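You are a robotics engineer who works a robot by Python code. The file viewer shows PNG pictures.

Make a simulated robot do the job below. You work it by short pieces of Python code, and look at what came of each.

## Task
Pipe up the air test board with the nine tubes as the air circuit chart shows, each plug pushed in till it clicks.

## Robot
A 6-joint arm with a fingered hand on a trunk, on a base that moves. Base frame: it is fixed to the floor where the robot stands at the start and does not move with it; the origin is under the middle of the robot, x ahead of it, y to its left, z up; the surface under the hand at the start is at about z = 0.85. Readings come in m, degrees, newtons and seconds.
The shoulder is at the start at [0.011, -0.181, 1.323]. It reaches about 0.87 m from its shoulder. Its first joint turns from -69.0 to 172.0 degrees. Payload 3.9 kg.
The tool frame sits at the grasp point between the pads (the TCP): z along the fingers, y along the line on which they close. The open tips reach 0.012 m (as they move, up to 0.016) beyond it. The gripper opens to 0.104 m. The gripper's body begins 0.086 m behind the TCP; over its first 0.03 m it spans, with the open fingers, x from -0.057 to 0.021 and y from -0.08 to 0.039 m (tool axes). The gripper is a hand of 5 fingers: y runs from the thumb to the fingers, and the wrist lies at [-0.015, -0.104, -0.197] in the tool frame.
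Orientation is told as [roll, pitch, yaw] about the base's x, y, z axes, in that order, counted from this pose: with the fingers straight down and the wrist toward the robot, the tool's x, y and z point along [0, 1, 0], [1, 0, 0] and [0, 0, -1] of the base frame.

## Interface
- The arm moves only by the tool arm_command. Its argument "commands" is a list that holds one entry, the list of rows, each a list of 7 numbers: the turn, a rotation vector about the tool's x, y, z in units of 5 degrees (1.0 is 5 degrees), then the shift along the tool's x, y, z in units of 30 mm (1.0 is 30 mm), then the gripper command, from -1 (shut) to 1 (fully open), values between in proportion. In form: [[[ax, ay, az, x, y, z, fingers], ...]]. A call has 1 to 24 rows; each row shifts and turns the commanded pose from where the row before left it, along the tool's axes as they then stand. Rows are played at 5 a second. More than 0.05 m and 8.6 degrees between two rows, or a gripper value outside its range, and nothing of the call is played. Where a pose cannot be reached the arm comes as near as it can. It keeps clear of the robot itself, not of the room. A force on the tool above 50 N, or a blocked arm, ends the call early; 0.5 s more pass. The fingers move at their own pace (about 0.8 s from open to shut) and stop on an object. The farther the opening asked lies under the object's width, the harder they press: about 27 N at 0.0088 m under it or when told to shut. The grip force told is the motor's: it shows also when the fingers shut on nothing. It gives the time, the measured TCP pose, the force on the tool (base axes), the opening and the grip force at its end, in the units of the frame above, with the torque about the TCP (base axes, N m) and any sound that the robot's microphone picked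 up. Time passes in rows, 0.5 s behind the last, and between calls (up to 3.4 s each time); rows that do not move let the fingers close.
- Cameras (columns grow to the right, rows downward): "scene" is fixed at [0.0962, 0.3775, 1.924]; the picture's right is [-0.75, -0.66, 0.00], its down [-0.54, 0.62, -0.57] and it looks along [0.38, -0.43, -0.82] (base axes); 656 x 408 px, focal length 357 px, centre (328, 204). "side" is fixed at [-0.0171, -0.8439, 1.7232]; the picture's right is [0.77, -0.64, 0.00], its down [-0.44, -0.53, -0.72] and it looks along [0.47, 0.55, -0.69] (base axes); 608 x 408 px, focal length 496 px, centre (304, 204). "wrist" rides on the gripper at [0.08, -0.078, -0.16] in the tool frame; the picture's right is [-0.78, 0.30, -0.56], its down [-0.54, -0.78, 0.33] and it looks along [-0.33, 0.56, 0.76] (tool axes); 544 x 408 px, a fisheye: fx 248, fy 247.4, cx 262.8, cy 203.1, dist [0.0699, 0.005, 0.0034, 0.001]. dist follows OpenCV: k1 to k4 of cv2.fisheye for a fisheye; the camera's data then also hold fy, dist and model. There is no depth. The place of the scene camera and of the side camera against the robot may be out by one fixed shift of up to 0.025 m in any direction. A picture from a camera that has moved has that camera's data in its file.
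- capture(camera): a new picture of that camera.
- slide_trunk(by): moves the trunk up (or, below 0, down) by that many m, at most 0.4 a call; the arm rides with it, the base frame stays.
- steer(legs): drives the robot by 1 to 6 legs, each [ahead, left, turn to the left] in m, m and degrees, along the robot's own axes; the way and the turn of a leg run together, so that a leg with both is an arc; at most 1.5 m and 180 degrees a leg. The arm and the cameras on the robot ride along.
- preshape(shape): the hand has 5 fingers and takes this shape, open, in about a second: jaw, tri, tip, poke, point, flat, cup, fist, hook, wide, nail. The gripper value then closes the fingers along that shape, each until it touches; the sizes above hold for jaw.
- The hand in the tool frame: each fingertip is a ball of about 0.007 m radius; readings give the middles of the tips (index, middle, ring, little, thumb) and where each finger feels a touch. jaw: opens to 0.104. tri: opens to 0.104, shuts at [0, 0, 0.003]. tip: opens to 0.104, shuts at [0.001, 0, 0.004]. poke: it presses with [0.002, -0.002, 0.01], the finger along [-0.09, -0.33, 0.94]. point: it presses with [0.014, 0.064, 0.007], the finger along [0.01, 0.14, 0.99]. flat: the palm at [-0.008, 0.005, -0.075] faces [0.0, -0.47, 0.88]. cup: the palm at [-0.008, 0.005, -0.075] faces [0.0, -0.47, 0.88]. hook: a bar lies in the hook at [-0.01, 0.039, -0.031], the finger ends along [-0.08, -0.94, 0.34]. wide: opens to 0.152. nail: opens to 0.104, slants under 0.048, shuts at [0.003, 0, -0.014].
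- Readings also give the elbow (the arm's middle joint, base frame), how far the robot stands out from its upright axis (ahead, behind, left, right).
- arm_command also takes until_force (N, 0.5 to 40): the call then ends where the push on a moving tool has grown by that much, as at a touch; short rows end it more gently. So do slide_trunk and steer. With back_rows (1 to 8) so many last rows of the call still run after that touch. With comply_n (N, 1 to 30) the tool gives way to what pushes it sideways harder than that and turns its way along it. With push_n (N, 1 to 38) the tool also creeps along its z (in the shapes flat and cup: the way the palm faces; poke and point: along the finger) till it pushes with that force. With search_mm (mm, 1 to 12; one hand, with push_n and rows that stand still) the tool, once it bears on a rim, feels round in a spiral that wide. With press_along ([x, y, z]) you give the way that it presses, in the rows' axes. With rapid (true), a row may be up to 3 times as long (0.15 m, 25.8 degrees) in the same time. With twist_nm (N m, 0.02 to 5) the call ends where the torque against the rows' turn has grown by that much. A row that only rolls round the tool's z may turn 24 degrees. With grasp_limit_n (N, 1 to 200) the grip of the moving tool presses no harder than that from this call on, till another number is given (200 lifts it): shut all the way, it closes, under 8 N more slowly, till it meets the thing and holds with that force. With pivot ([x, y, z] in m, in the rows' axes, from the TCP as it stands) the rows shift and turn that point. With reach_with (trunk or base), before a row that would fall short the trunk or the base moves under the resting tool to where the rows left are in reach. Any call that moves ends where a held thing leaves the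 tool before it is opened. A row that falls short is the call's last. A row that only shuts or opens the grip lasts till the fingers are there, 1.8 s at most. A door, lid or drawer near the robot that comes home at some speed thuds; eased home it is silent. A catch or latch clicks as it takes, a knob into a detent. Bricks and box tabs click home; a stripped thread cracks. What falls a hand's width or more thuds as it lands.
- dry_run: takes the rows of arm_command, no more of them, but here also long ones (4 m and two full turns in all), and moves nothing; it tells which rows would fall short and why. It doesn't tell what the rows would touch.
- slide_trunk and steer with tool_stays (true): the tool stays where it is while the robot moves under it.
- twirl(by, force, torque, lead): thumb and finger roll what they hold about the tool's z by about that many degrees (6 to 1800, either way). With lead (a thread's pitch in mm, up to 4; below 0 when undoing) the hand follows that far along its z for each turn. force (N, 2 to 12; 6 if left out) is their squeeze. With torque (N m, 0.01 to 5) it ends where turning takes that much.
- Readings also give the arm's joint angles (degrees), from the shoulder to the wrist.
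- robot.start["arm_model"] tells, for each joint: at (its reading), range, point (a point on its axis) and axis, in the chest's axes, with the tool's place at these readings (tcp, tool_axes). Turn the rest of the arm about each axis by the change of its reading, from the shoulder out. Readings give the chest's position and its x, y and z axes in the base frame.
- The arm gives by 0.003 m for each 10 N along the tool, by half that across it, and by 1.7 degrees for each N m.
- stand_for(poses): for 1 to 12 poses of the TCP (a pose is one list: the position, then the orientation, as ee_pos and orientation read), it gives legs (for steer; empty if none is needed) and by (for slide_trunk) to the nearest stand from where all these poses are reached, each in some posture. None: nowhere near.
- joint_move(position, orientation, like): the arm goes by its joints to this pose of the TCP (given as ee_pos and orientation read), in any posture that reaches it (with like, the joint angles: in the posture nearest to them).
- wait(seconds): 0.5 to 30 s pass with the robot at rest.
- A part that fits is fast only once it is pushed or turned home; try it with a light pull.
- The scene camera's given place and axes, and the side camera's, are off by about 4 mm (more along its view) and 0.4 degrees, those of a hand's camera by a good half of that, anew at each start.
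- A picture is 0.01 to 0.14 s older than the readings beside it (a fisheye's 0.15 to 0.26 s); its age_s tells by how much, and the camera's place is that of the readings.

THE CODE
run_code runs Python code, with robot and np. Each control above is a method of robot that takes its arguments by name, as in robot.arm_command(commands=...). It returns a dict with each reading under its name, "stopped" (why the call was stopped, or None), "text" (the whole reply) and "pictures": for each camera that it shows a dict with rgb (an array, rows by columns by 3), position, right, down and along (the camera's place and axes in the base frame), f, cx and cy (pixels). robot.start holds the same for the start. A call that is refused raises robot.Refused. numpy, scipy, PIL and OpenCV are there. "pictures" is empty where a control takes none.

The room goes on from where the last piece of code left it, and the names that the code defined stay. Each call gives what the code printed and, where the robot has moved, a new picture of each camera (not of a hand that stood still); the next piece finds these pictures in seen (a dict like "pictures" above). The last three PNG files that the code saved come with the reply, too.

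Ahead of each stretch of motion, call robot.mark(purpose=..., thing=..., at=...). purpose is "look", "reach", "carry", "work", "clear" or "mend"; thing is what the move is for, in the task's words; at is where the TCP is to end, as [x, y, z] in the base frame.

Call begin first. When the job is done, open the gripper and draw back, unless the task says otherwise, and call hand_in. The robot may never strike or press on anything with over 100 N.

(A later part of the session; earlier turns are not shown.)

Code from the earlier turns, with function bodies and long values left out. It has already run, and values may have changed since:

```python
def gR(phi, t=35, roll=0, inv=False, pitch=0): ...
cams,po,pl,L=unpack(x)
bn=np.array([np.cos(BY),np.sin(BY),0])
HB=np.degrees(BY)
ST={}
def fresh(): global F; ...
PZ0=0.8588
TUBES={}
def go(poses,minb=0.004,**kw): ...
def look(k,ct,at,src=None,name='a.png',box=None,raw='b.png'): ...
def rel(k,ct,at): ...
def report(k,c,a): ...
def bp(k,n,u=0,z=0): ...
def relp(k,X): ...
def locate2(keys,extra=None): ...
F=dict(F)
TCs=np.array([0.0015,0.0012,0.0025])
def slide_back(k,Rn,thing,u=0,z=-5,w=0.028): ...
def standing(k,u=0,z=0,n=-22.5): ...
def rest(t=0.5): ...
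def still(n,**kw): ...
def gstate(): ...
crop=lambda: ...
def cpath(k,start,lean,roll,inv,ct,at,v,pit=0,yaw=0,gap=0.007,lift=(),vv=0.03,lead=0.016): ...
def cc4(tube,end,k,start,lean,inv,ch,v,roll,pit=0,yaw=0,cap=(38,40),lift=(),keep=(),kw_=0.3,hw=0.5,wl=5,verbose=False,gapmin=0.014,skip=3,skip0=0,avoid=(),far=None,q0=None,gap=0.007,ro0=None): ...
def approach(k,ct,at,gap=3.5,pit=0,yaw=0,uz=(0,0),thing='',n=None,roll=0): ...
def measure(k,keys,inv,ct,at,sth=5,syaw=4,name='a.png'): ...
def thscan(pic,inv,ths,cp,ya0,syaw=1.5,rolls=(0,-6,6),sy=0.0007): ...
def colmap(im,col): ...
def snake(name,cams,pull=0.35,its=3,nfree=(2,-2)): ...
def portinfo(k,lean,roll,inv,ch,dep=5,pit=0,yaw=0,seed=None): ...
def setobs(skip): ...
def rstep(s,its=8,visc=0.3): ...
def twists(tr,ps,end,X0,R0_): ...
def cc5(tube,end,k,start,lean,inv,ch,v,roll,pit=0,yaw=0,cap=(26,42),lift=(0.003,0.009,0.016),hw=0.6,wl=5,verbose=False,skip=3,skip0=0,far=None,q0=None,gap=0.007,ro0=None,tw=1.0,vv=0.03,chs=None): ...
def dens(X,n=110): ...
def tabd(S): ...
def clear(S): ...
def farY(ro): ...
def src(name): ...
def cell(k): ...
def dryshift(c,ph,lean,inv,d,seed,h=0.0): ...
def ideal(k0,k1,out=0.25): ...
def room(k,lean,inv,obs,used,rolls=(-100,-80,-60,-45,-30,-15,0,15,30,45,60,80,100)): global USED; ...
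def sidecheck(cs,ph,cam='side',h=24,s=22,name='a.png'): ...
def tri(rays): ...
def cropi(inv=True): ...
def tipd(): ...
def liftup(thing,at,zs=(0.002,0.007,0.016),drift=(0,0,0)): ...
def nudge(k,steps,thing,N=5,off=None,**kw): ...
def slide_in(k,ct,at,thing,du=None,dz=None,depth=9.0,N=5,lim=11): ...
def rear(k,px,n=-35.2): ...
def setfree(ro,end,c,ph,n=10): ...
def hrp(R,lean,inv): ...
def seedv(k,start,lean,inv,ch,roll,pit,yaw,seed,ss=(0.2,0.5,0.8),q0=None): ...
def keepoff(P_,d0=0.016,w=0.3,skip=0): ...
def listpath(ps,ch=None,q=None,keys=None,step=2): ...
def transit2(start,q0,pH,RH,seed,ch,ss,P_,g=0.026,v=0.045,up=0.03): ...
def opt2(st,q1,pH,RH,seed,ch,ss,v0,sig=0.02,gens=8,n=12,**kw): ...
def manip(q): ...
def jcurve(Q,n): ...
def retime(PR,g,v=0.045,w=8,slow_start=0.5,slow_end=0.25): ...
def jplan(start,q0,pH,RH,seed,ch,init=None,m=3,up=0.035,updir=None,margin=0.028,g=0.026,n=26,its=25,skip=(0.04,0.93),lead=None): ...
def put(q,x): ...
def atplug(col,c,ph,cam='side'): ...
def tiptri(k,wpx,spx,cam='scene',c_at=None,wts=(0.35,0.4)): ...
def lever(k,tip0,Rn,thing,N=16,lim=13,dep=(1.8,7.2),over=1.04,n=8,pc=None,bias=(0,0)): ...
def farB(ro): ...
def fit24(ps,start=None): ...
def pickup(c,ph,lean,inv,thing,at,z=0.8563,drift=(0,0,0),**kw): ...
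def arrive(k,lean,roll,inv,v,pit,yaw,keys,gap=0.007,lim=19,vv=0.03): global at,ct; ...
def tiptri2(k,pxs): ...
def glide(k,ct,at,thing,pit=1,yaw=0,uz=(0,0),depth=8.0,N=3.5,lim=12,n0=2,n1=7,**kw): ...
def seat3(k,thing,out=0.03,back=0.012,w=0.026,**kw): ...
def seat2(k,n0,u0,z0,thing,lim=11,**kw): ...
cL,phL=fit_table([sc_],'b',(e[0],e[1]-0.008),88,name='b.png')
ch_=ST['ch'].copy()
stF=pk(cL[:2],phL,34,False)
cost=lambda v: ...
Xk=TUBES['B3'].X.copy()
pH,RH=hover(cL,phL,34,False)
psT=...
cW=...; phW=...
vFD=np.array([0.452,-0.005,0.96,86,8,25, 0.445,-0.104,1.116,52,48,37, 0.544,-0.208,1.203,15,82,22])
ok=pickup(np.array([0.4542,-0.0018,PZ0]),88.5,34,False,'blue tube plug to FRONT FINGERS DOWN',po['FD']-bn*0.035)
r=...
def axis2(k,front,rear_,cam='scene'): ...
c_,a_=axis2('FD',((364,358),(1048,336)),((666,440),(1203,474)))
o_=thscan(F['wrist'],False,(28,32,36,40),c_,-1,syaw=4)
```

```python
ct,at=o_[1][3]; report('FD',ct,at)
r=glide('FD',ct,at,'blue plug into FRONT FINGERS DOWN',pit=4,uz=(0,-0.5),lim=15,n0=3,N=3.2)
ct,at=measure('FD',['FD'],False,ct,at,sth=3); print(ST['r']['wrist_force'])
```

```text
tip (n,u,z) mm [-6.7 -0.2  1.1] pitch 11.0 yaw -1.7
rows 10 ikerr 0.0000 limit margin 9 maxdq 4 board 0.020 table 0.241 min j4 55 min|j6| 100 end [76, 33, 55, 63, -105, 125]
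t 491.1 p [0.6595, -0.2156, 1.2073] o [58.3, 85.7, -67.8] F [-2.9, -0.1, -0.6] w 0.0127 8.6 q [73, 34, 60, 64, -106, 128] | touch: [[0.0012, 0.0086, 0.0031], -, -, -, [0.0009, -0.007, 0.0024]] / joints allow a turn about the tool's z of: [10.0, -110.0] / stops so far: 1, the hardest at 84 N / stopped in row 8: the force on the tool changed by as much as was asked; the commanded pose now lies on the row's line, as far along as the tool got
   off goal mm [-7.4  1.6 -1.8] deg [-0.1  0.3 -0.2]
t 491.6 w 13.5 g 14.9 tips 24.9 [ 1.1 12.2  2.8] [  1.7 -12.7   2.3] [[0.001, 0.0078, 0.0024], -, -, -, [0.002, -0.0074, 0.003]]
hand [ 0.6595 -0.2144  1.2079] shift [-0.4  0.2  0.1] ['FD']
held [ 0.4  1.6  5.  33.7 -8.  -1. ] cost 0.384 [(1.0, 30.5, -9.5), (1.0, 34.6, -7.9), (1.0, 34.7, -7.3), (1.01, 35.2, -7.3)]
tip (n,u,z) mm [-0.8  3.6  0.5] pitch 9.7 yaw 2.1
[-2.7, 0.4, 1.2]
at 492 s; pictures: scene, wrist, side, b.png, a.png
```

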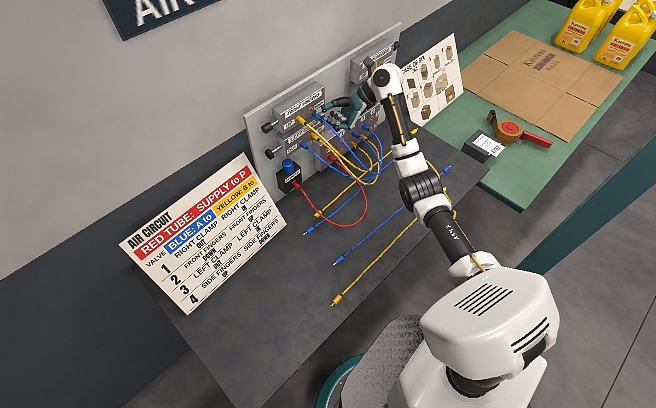

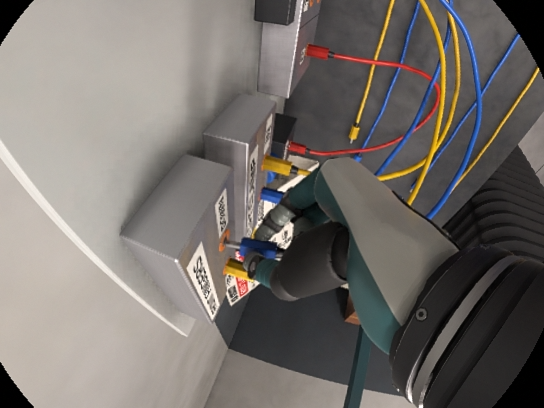

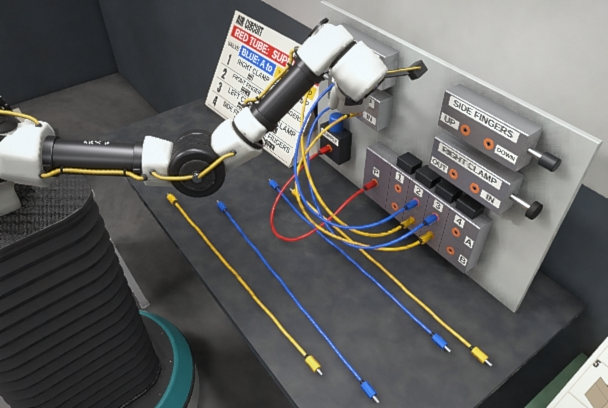

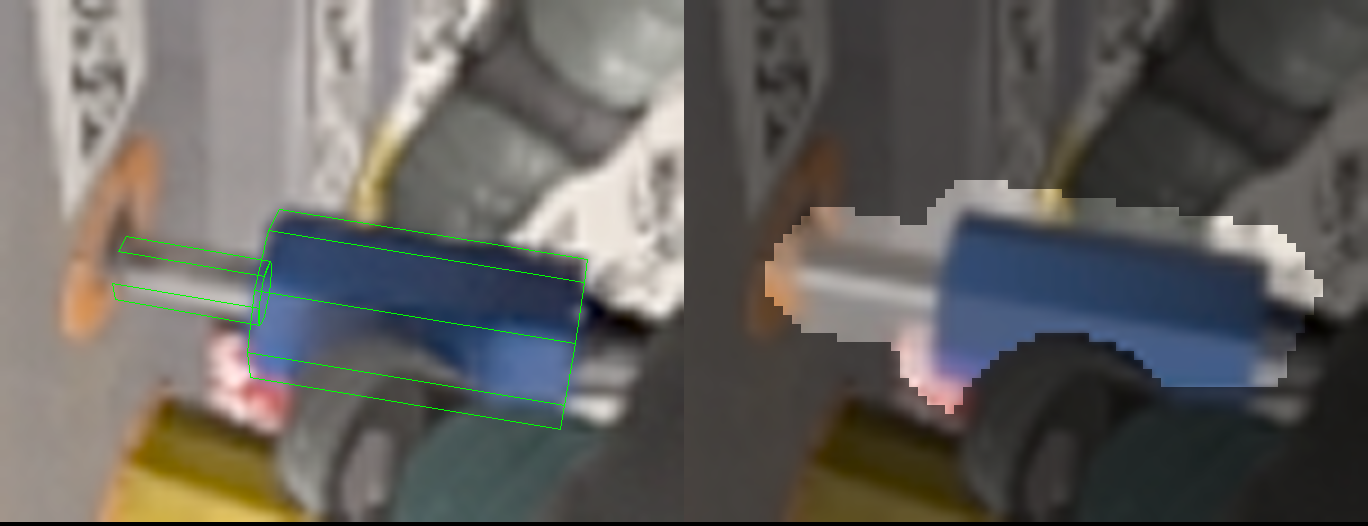

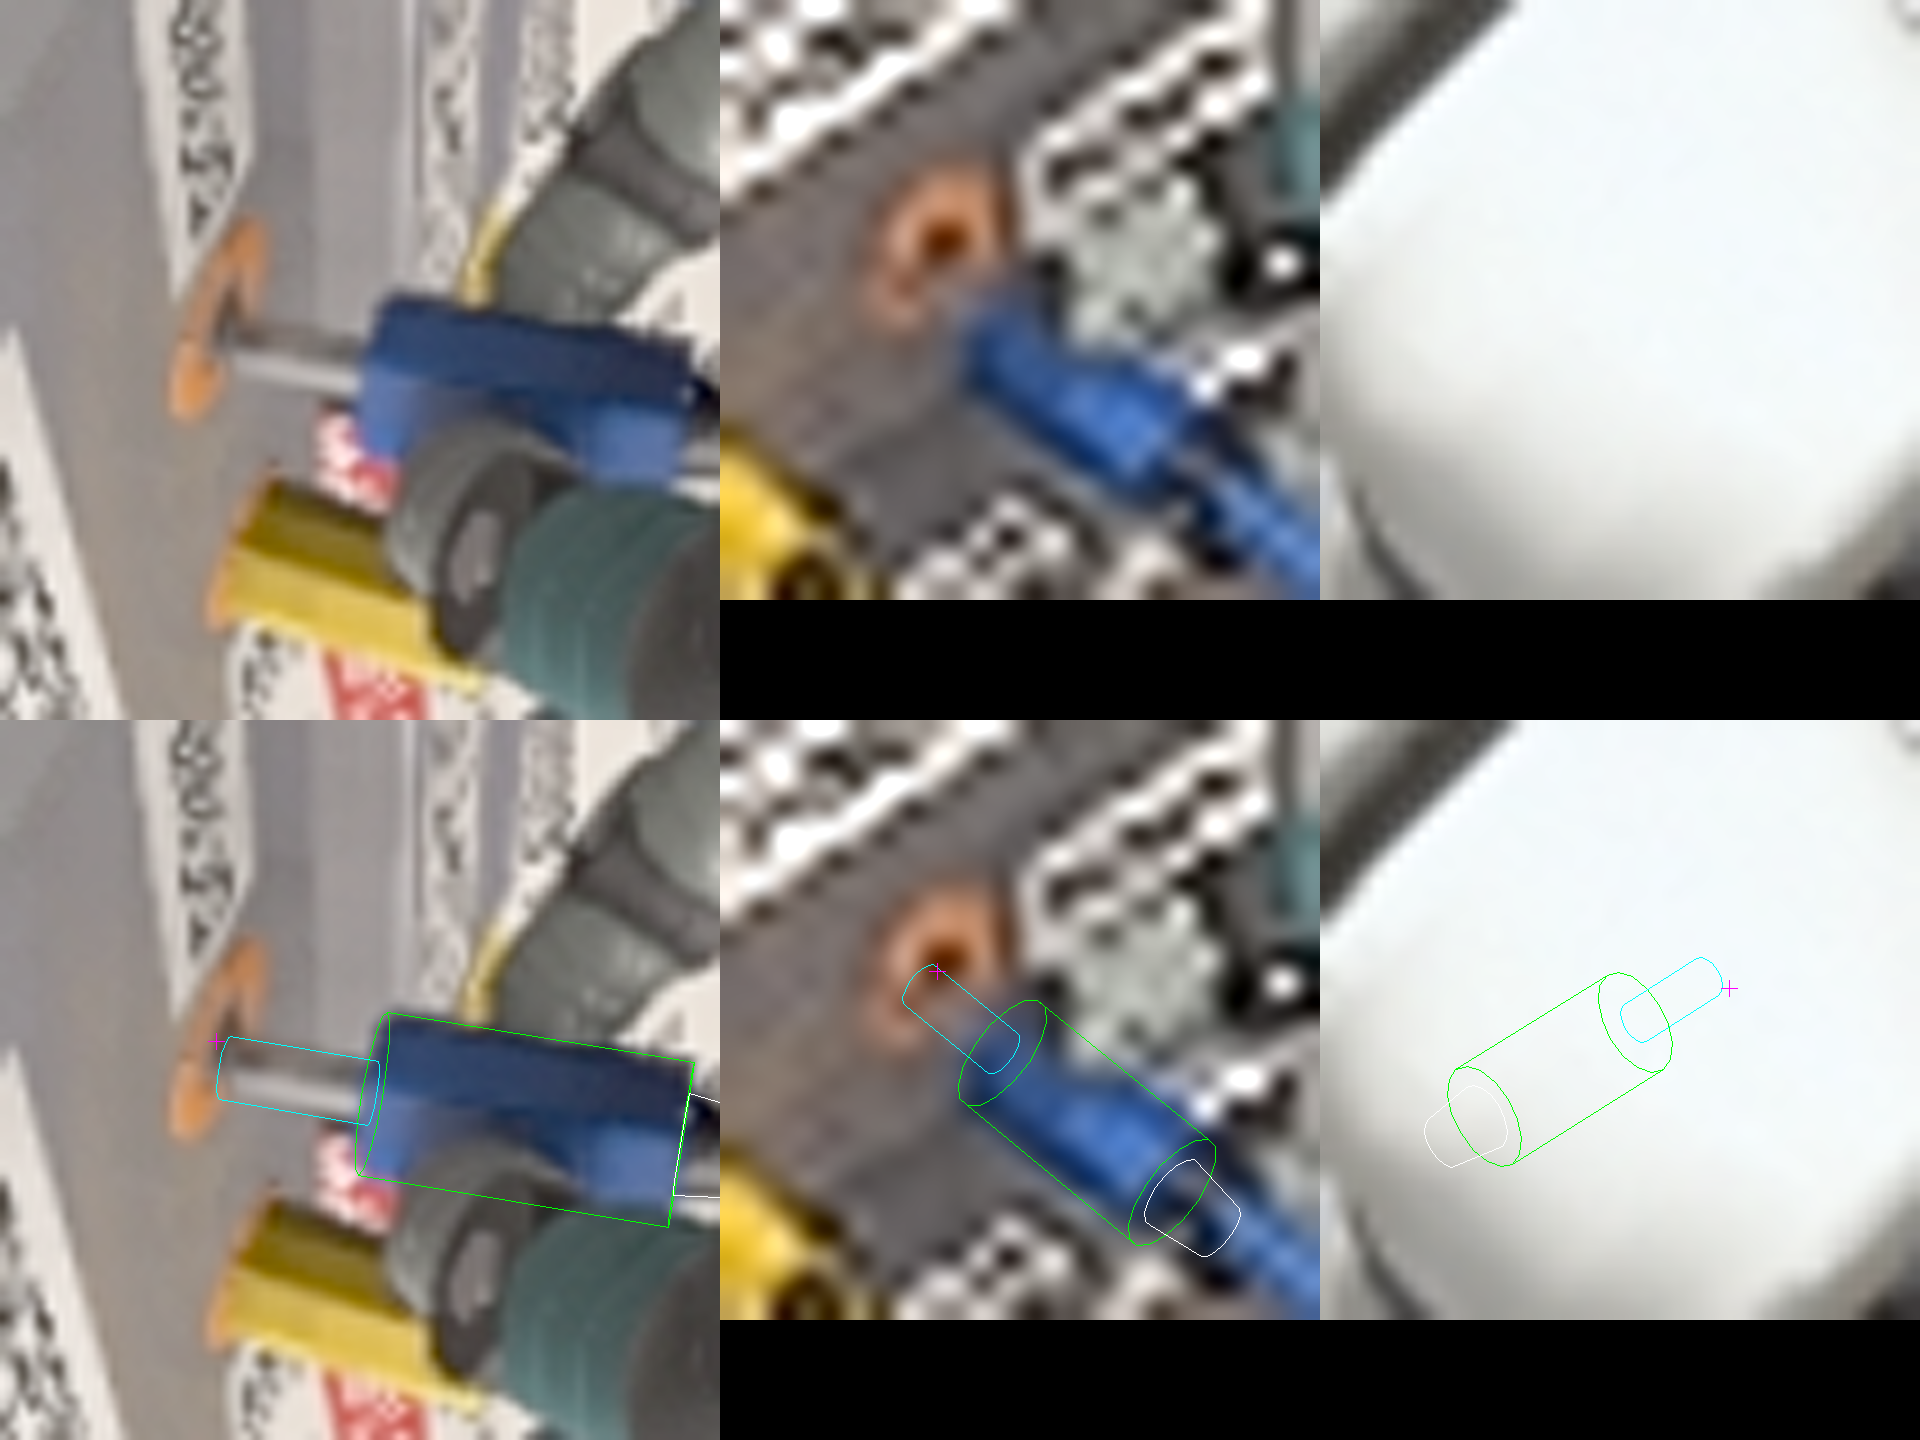

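```python
off=-np.array(ST['r']['wrist_force'])*0.0005
r=nudge('FD',[(-1.0,-0.2,-0.1),(-1.7,-1.8,-0.7),(-1.6,-3.3,-1.3),(-1.5,-3.5,-1.4)],'blue plug into FRONT FINGERS DOWN',N=None,off=off,grasp_limit_n=19)
ct,at=measure('FD',['FD'],False,ct,at,sth=2.5); print(ST['r']['wrist_force'])
```

```text
t 492.8 p [0.6559, -0.218, 1.2077] o [58.9, 85.6, -67.1] F [1.4, -0.5, 0.3] w 0.0123 8.4 q [73, 34, 61, 66, -106, 129] | touch: [[0.0007, 0.0082, 0.0027], -, -, -, [0.0029, -0.0065, 0.0025]] / joints allow a turn about the tool's z of: [10.0, -110.0] / stops so far: 1, the hardest at 84 N
   off goal mm [-1.9 -0.2  1.2] deg [ 0.1 -0.1 -0. ]
moved [-3.4 -3.8 -0.2]
t 493.4 w 12.2 g 8.2 tips 25.3 [ 1.  13.1  3.9] [  3.2 -12.2   1.7] [[0.0011, 0.0079, 0.0036], -, -, -, [0.0025, -0.0078, 0.003]]
hand [ 0.6556 -0.2187  1.2086] shift [ 0.1 -0.1 -0.1] ['FD']
held [ 1.4  1.9  5.6 33.6 -5.1  0.1] cost 0.361 [(1.0, 33.8, -5.1), (1.0, 33.6, -5.1), (1.01, 33.1, -5.2), (1.01, 34.0, -4.9)]
tip (n,u,z) mm [-3.1 -1.2 -0.4] pitch 6.9 yaw 1.7
[0.2, 0.9, 0.0]
at 494 s; pictures: scene, wrist, side, b.png, a.png
```

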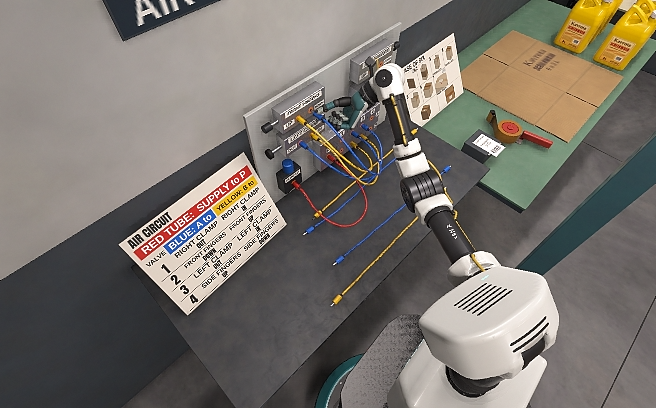

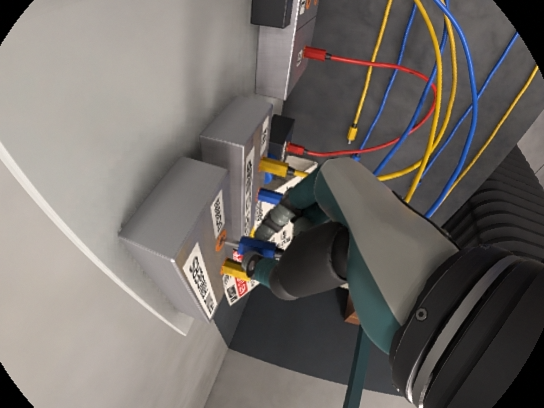

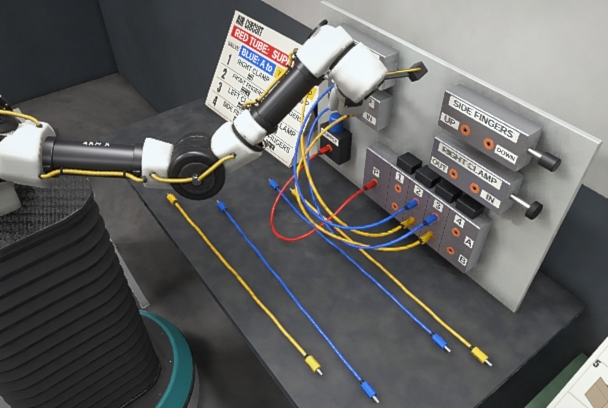

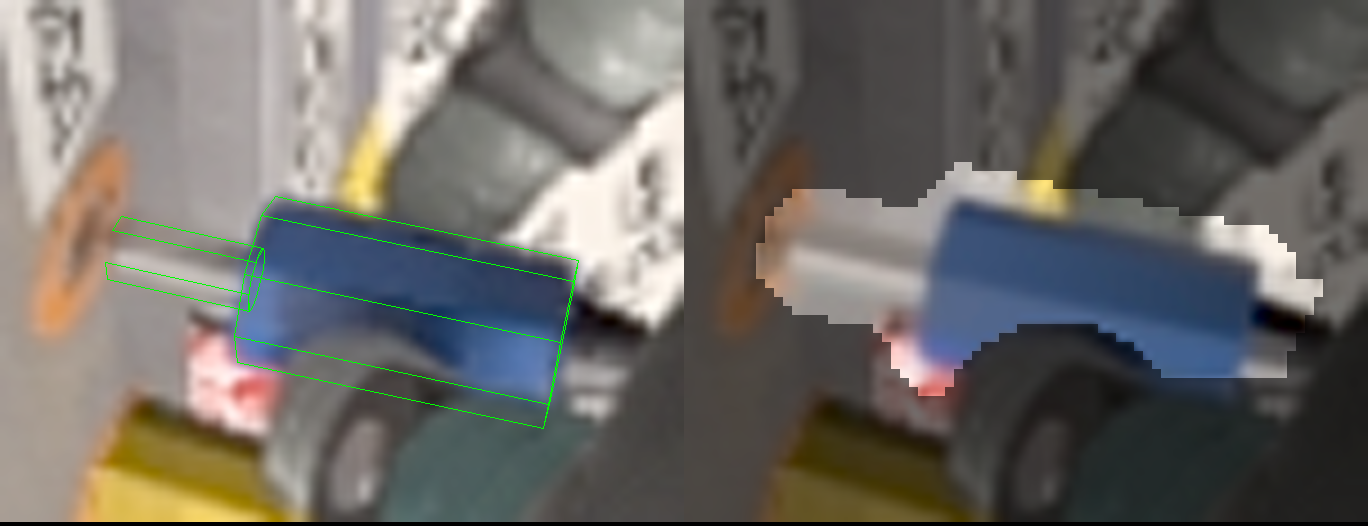

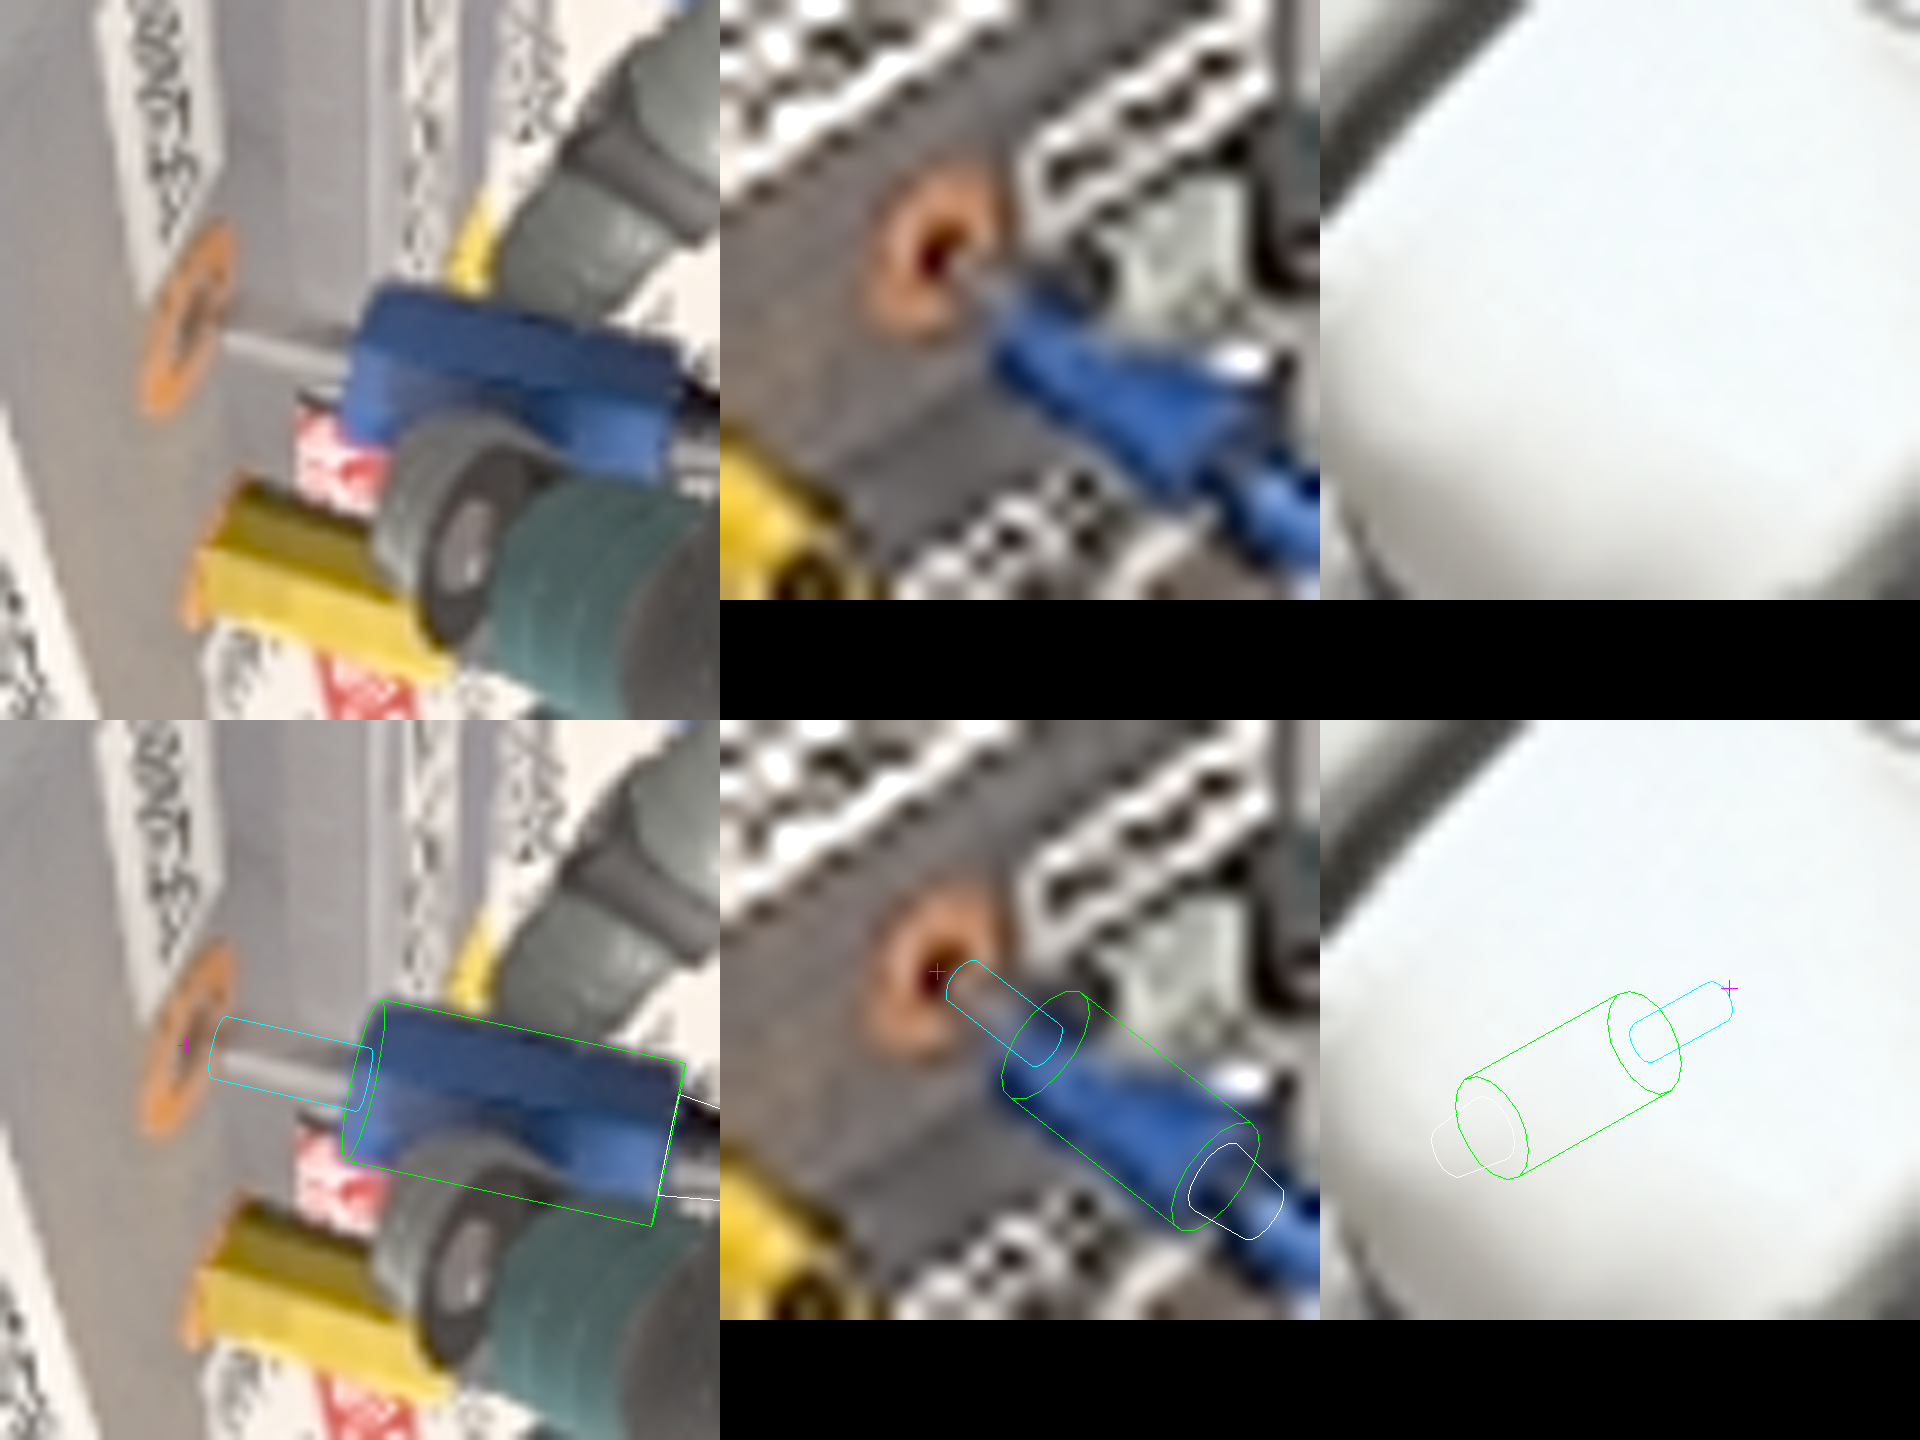

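```python
r=nudge('FD',[(1.0,0.3,0.2),(2.2,0.4,0.3),(3.4,0.4,0.4),(4.6,0.4,0.6),(5.8,0.5,1.2),(7.0,0.7,2.0),(8.2,0.8,2.7),(9.4,0.9,3.1),(10.6,0.9,3.2),(11.8,0.9,3.2)],'blue plug into FRONT FINGERS DOWN',N=5,grasp_limit_n=14)
ct,at=measure('FD',['FD'],False,ct,at,sth=2.5); print(ST['r']['wrist_force'])
```

```text
t 496.3 p [0.6644, -0.2196, 1.2094] o [57.3, 85.6, -68.7] F [-3.1, 0.3, -1.5] w 0.0116 12.9 q [75, 33, 57, 63, -106, 127] | touch: [[0.0018, 0.0076, 0.0027], -, -, -, [0.0003, -0.0067, 0.0027]] / joints allow a turn about the tool's z of: [10.0, -110.0] / stops so far: 1, the hardest at 84 N / stopped in row 9: the force on the tool changed by as much as was asked; the commanded pose now lies on the row's line, as far along as the tool got
   off goal mm [-3.1 -1.  -2.4] deg [-0.1  0.1 -0. ]
moved [ 8.8 -0.3  0.8]
t 497.0 w 12.2 g 13.8 tips 24.4 [ 1.3 11.8  3.8] [  0.9 -12.6   3.1] [[0.0013, 0.0077, 0.0033], -, -, -, [0.0006, -0.0073, 0.0033]]
hand [ 0.6634 -0.2195  1.2096] shift [-0.7  0.2  0.1] ['FD']
held [ 0.   1.6  5.  34.  -3.7 44.9] cost 0.375 [(1.0, 34.0, -3.7), (1.0, 34.0, -3.8), (1.0, 33.9, -3.8), (1.01, 34.0, -3.7)]
tip (n,u,z) mm [ 3.3 -1.1  0.2] pitch 5.5 yaw 2.0
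[-2.9, 0.2, -2.5]
at 497 s; pictures: scene, wrist, side, b.png, a.png
```

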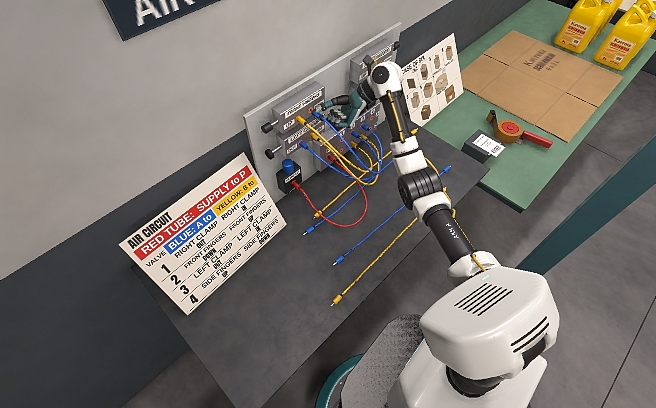

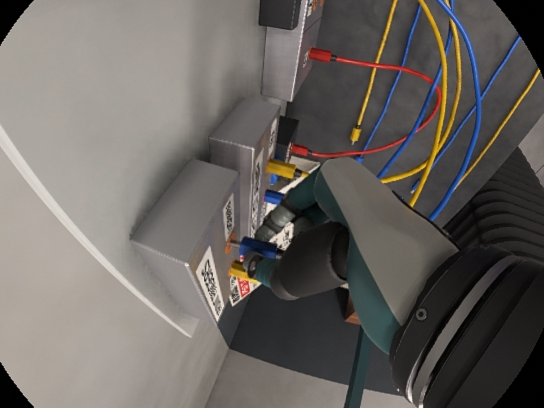

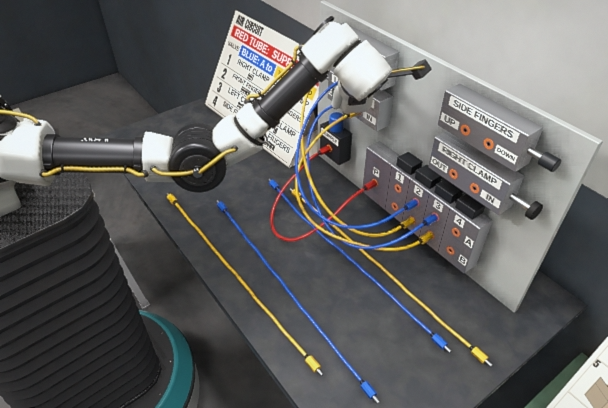

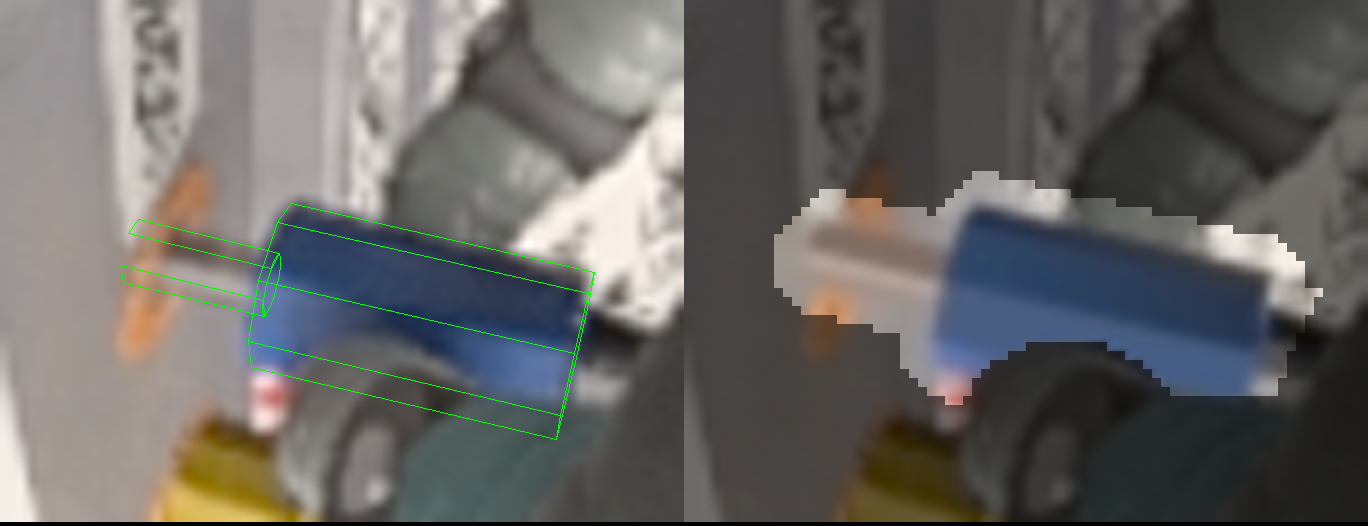

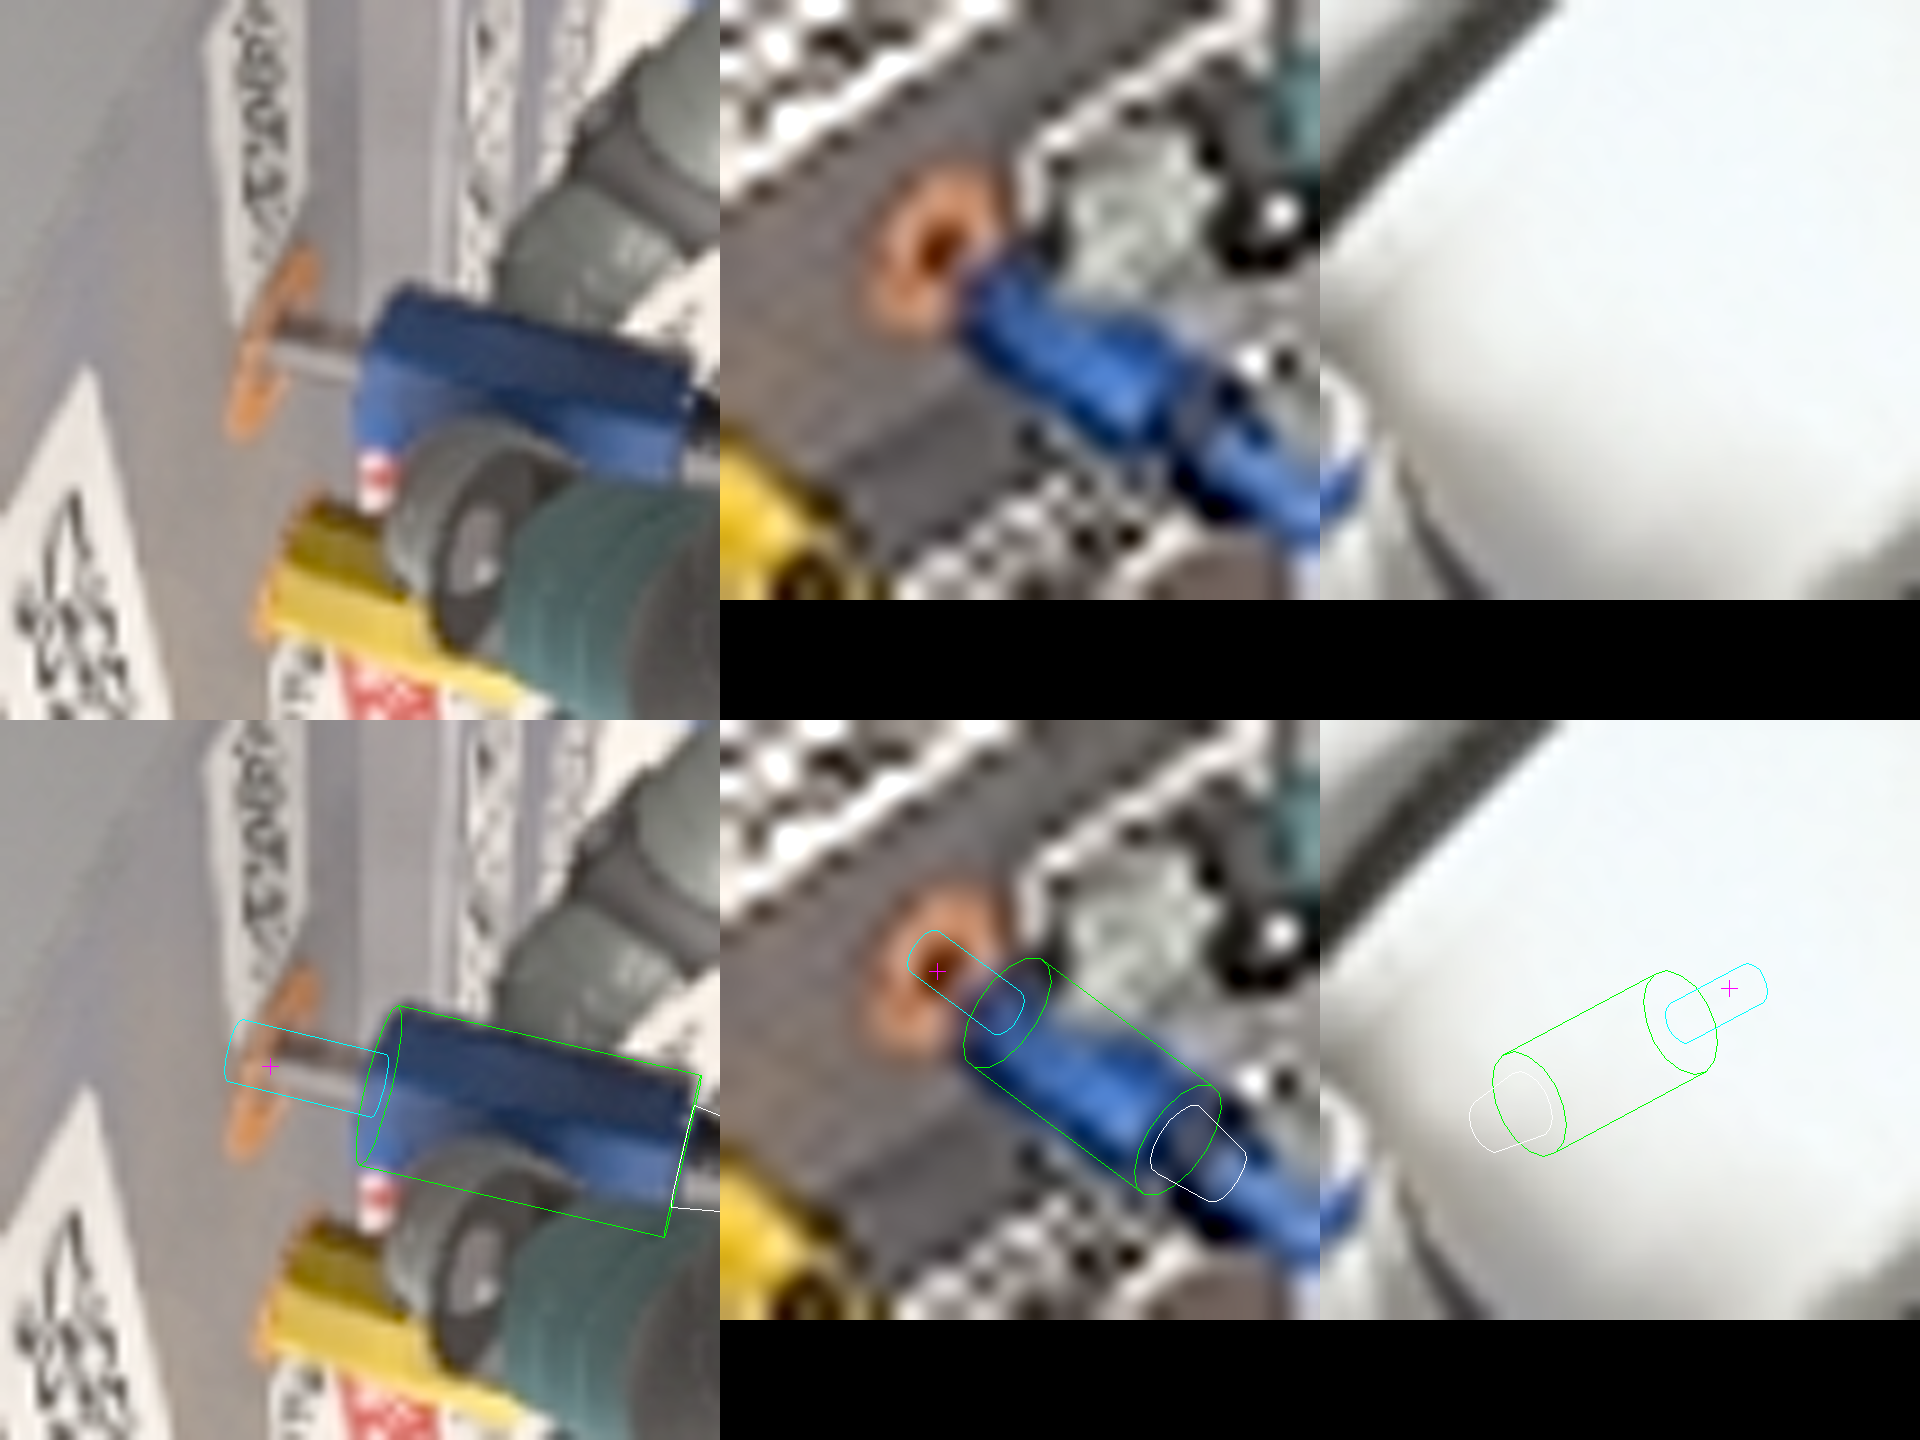

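```python
r=nudge('FD',[(0.6,0.3,0.8),(1.6,0.6,1.6),(2.7,0.7,1.9),(3.8,0.7,1.9)],'blue plug into FRONT FINGERS DOWN',N=7,grasp_limit_n=11)
ct,at=measure('FD',['FD'],False,ct,at,sth=2.5); print(ST['r']['wrist_force']); d=rel('FD',ct,at)
if d[0]>4.8:
    r=slide_back('FD',gR(HB,38,88),'blue plug in FRONT FINGERS DOWN: fingers behind its shoulder',u=0.3,z=-4.5,w=0.026)
    rest(); fresh(); locate2(['FD']); print('pinch',relp('FD',ST['p']+ST['R']@TCs),ST['r']['wrist_force'])
    look('FD',*standing('FD',0,-2,-21.3),F,box=(185,200,265,280))
```

```text
t 498.4 p [0.666, -0.2199, 1.2123] o [56.5, 85.8, -69.5] F [-4.1, 0.1, -2.1] w 0.0122 10.9 q [76, 33, 56, 62, -106, 126] | touch: [[0.0014, 0.0087, 0.0045], -, -, -, [0.0022, -0.0061, 0.0031]] / joints allow a turn about the tool's z of: [10.0, -110.0] / stops so far: 1, the hardest at 84 N
   off goal mm [-1.3 -0.8  0.8] deg [ 0.2  0.2 -0. ]
moved [ 2.6 -0.2  2.7]
t 498.9 w 12.2 g 11.1 tips 25.4 [ 0.4 13.1  3.8] [  2.2 -12.3   1.9] [[0.0013, 0.0093, 0.004], -, -, -, [0.0024, -0.0051, 0.0035]]
hand [ 0.6658 -0.219   1.2127] shift [-0.6  0.5  0.6] ['FD']
held [ 0.7  2.4  5.1 32.5 -0.2 48.7] cost 0.300 [(1.0, 32.3, -0.2), (1.0, 32.0, -0.3), (1.0, 32.4, -0.3), (1.02, 33.5, 0.2)]
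tip (n,u,z) mm [ 6.4 -1.7  0.8] pitch 1.9 yaw 0.2
[-2.9, 0.3, -3.0]
rows 5 ikerr 0.0000 limit margin 9 maxdq 8 board 0.020 table 0.232 min j4 55 min|j6| 103 end [64, 38, 74, 71, -103, 142]
t 501.4 p [0.642, -0.21, 1.2033] o [46.0, 88.4, -85.9] F [-0.7, 0.1, -0.4] w 0.0257 0.0 q [63, 38, 76, 71, -102, 143] | joints allow a turn about the tool's z of: [40.0, -110.0] / stops so far: 1, the hardest at 84 N
   off goal mm [ 0.2  2.6 -3.7] deg [ 0.4 -0.2 -0.2]
hand [ 0.6414 -0.2096  1.2033] shift [-0.8  0.3 -0.1] ['FD']
pinch [-46.6   3.3  -8.1] [-0.7, -0.2, -0.1]
at 502 s; pictures: scene, wrist, side, b.png, a.png
```

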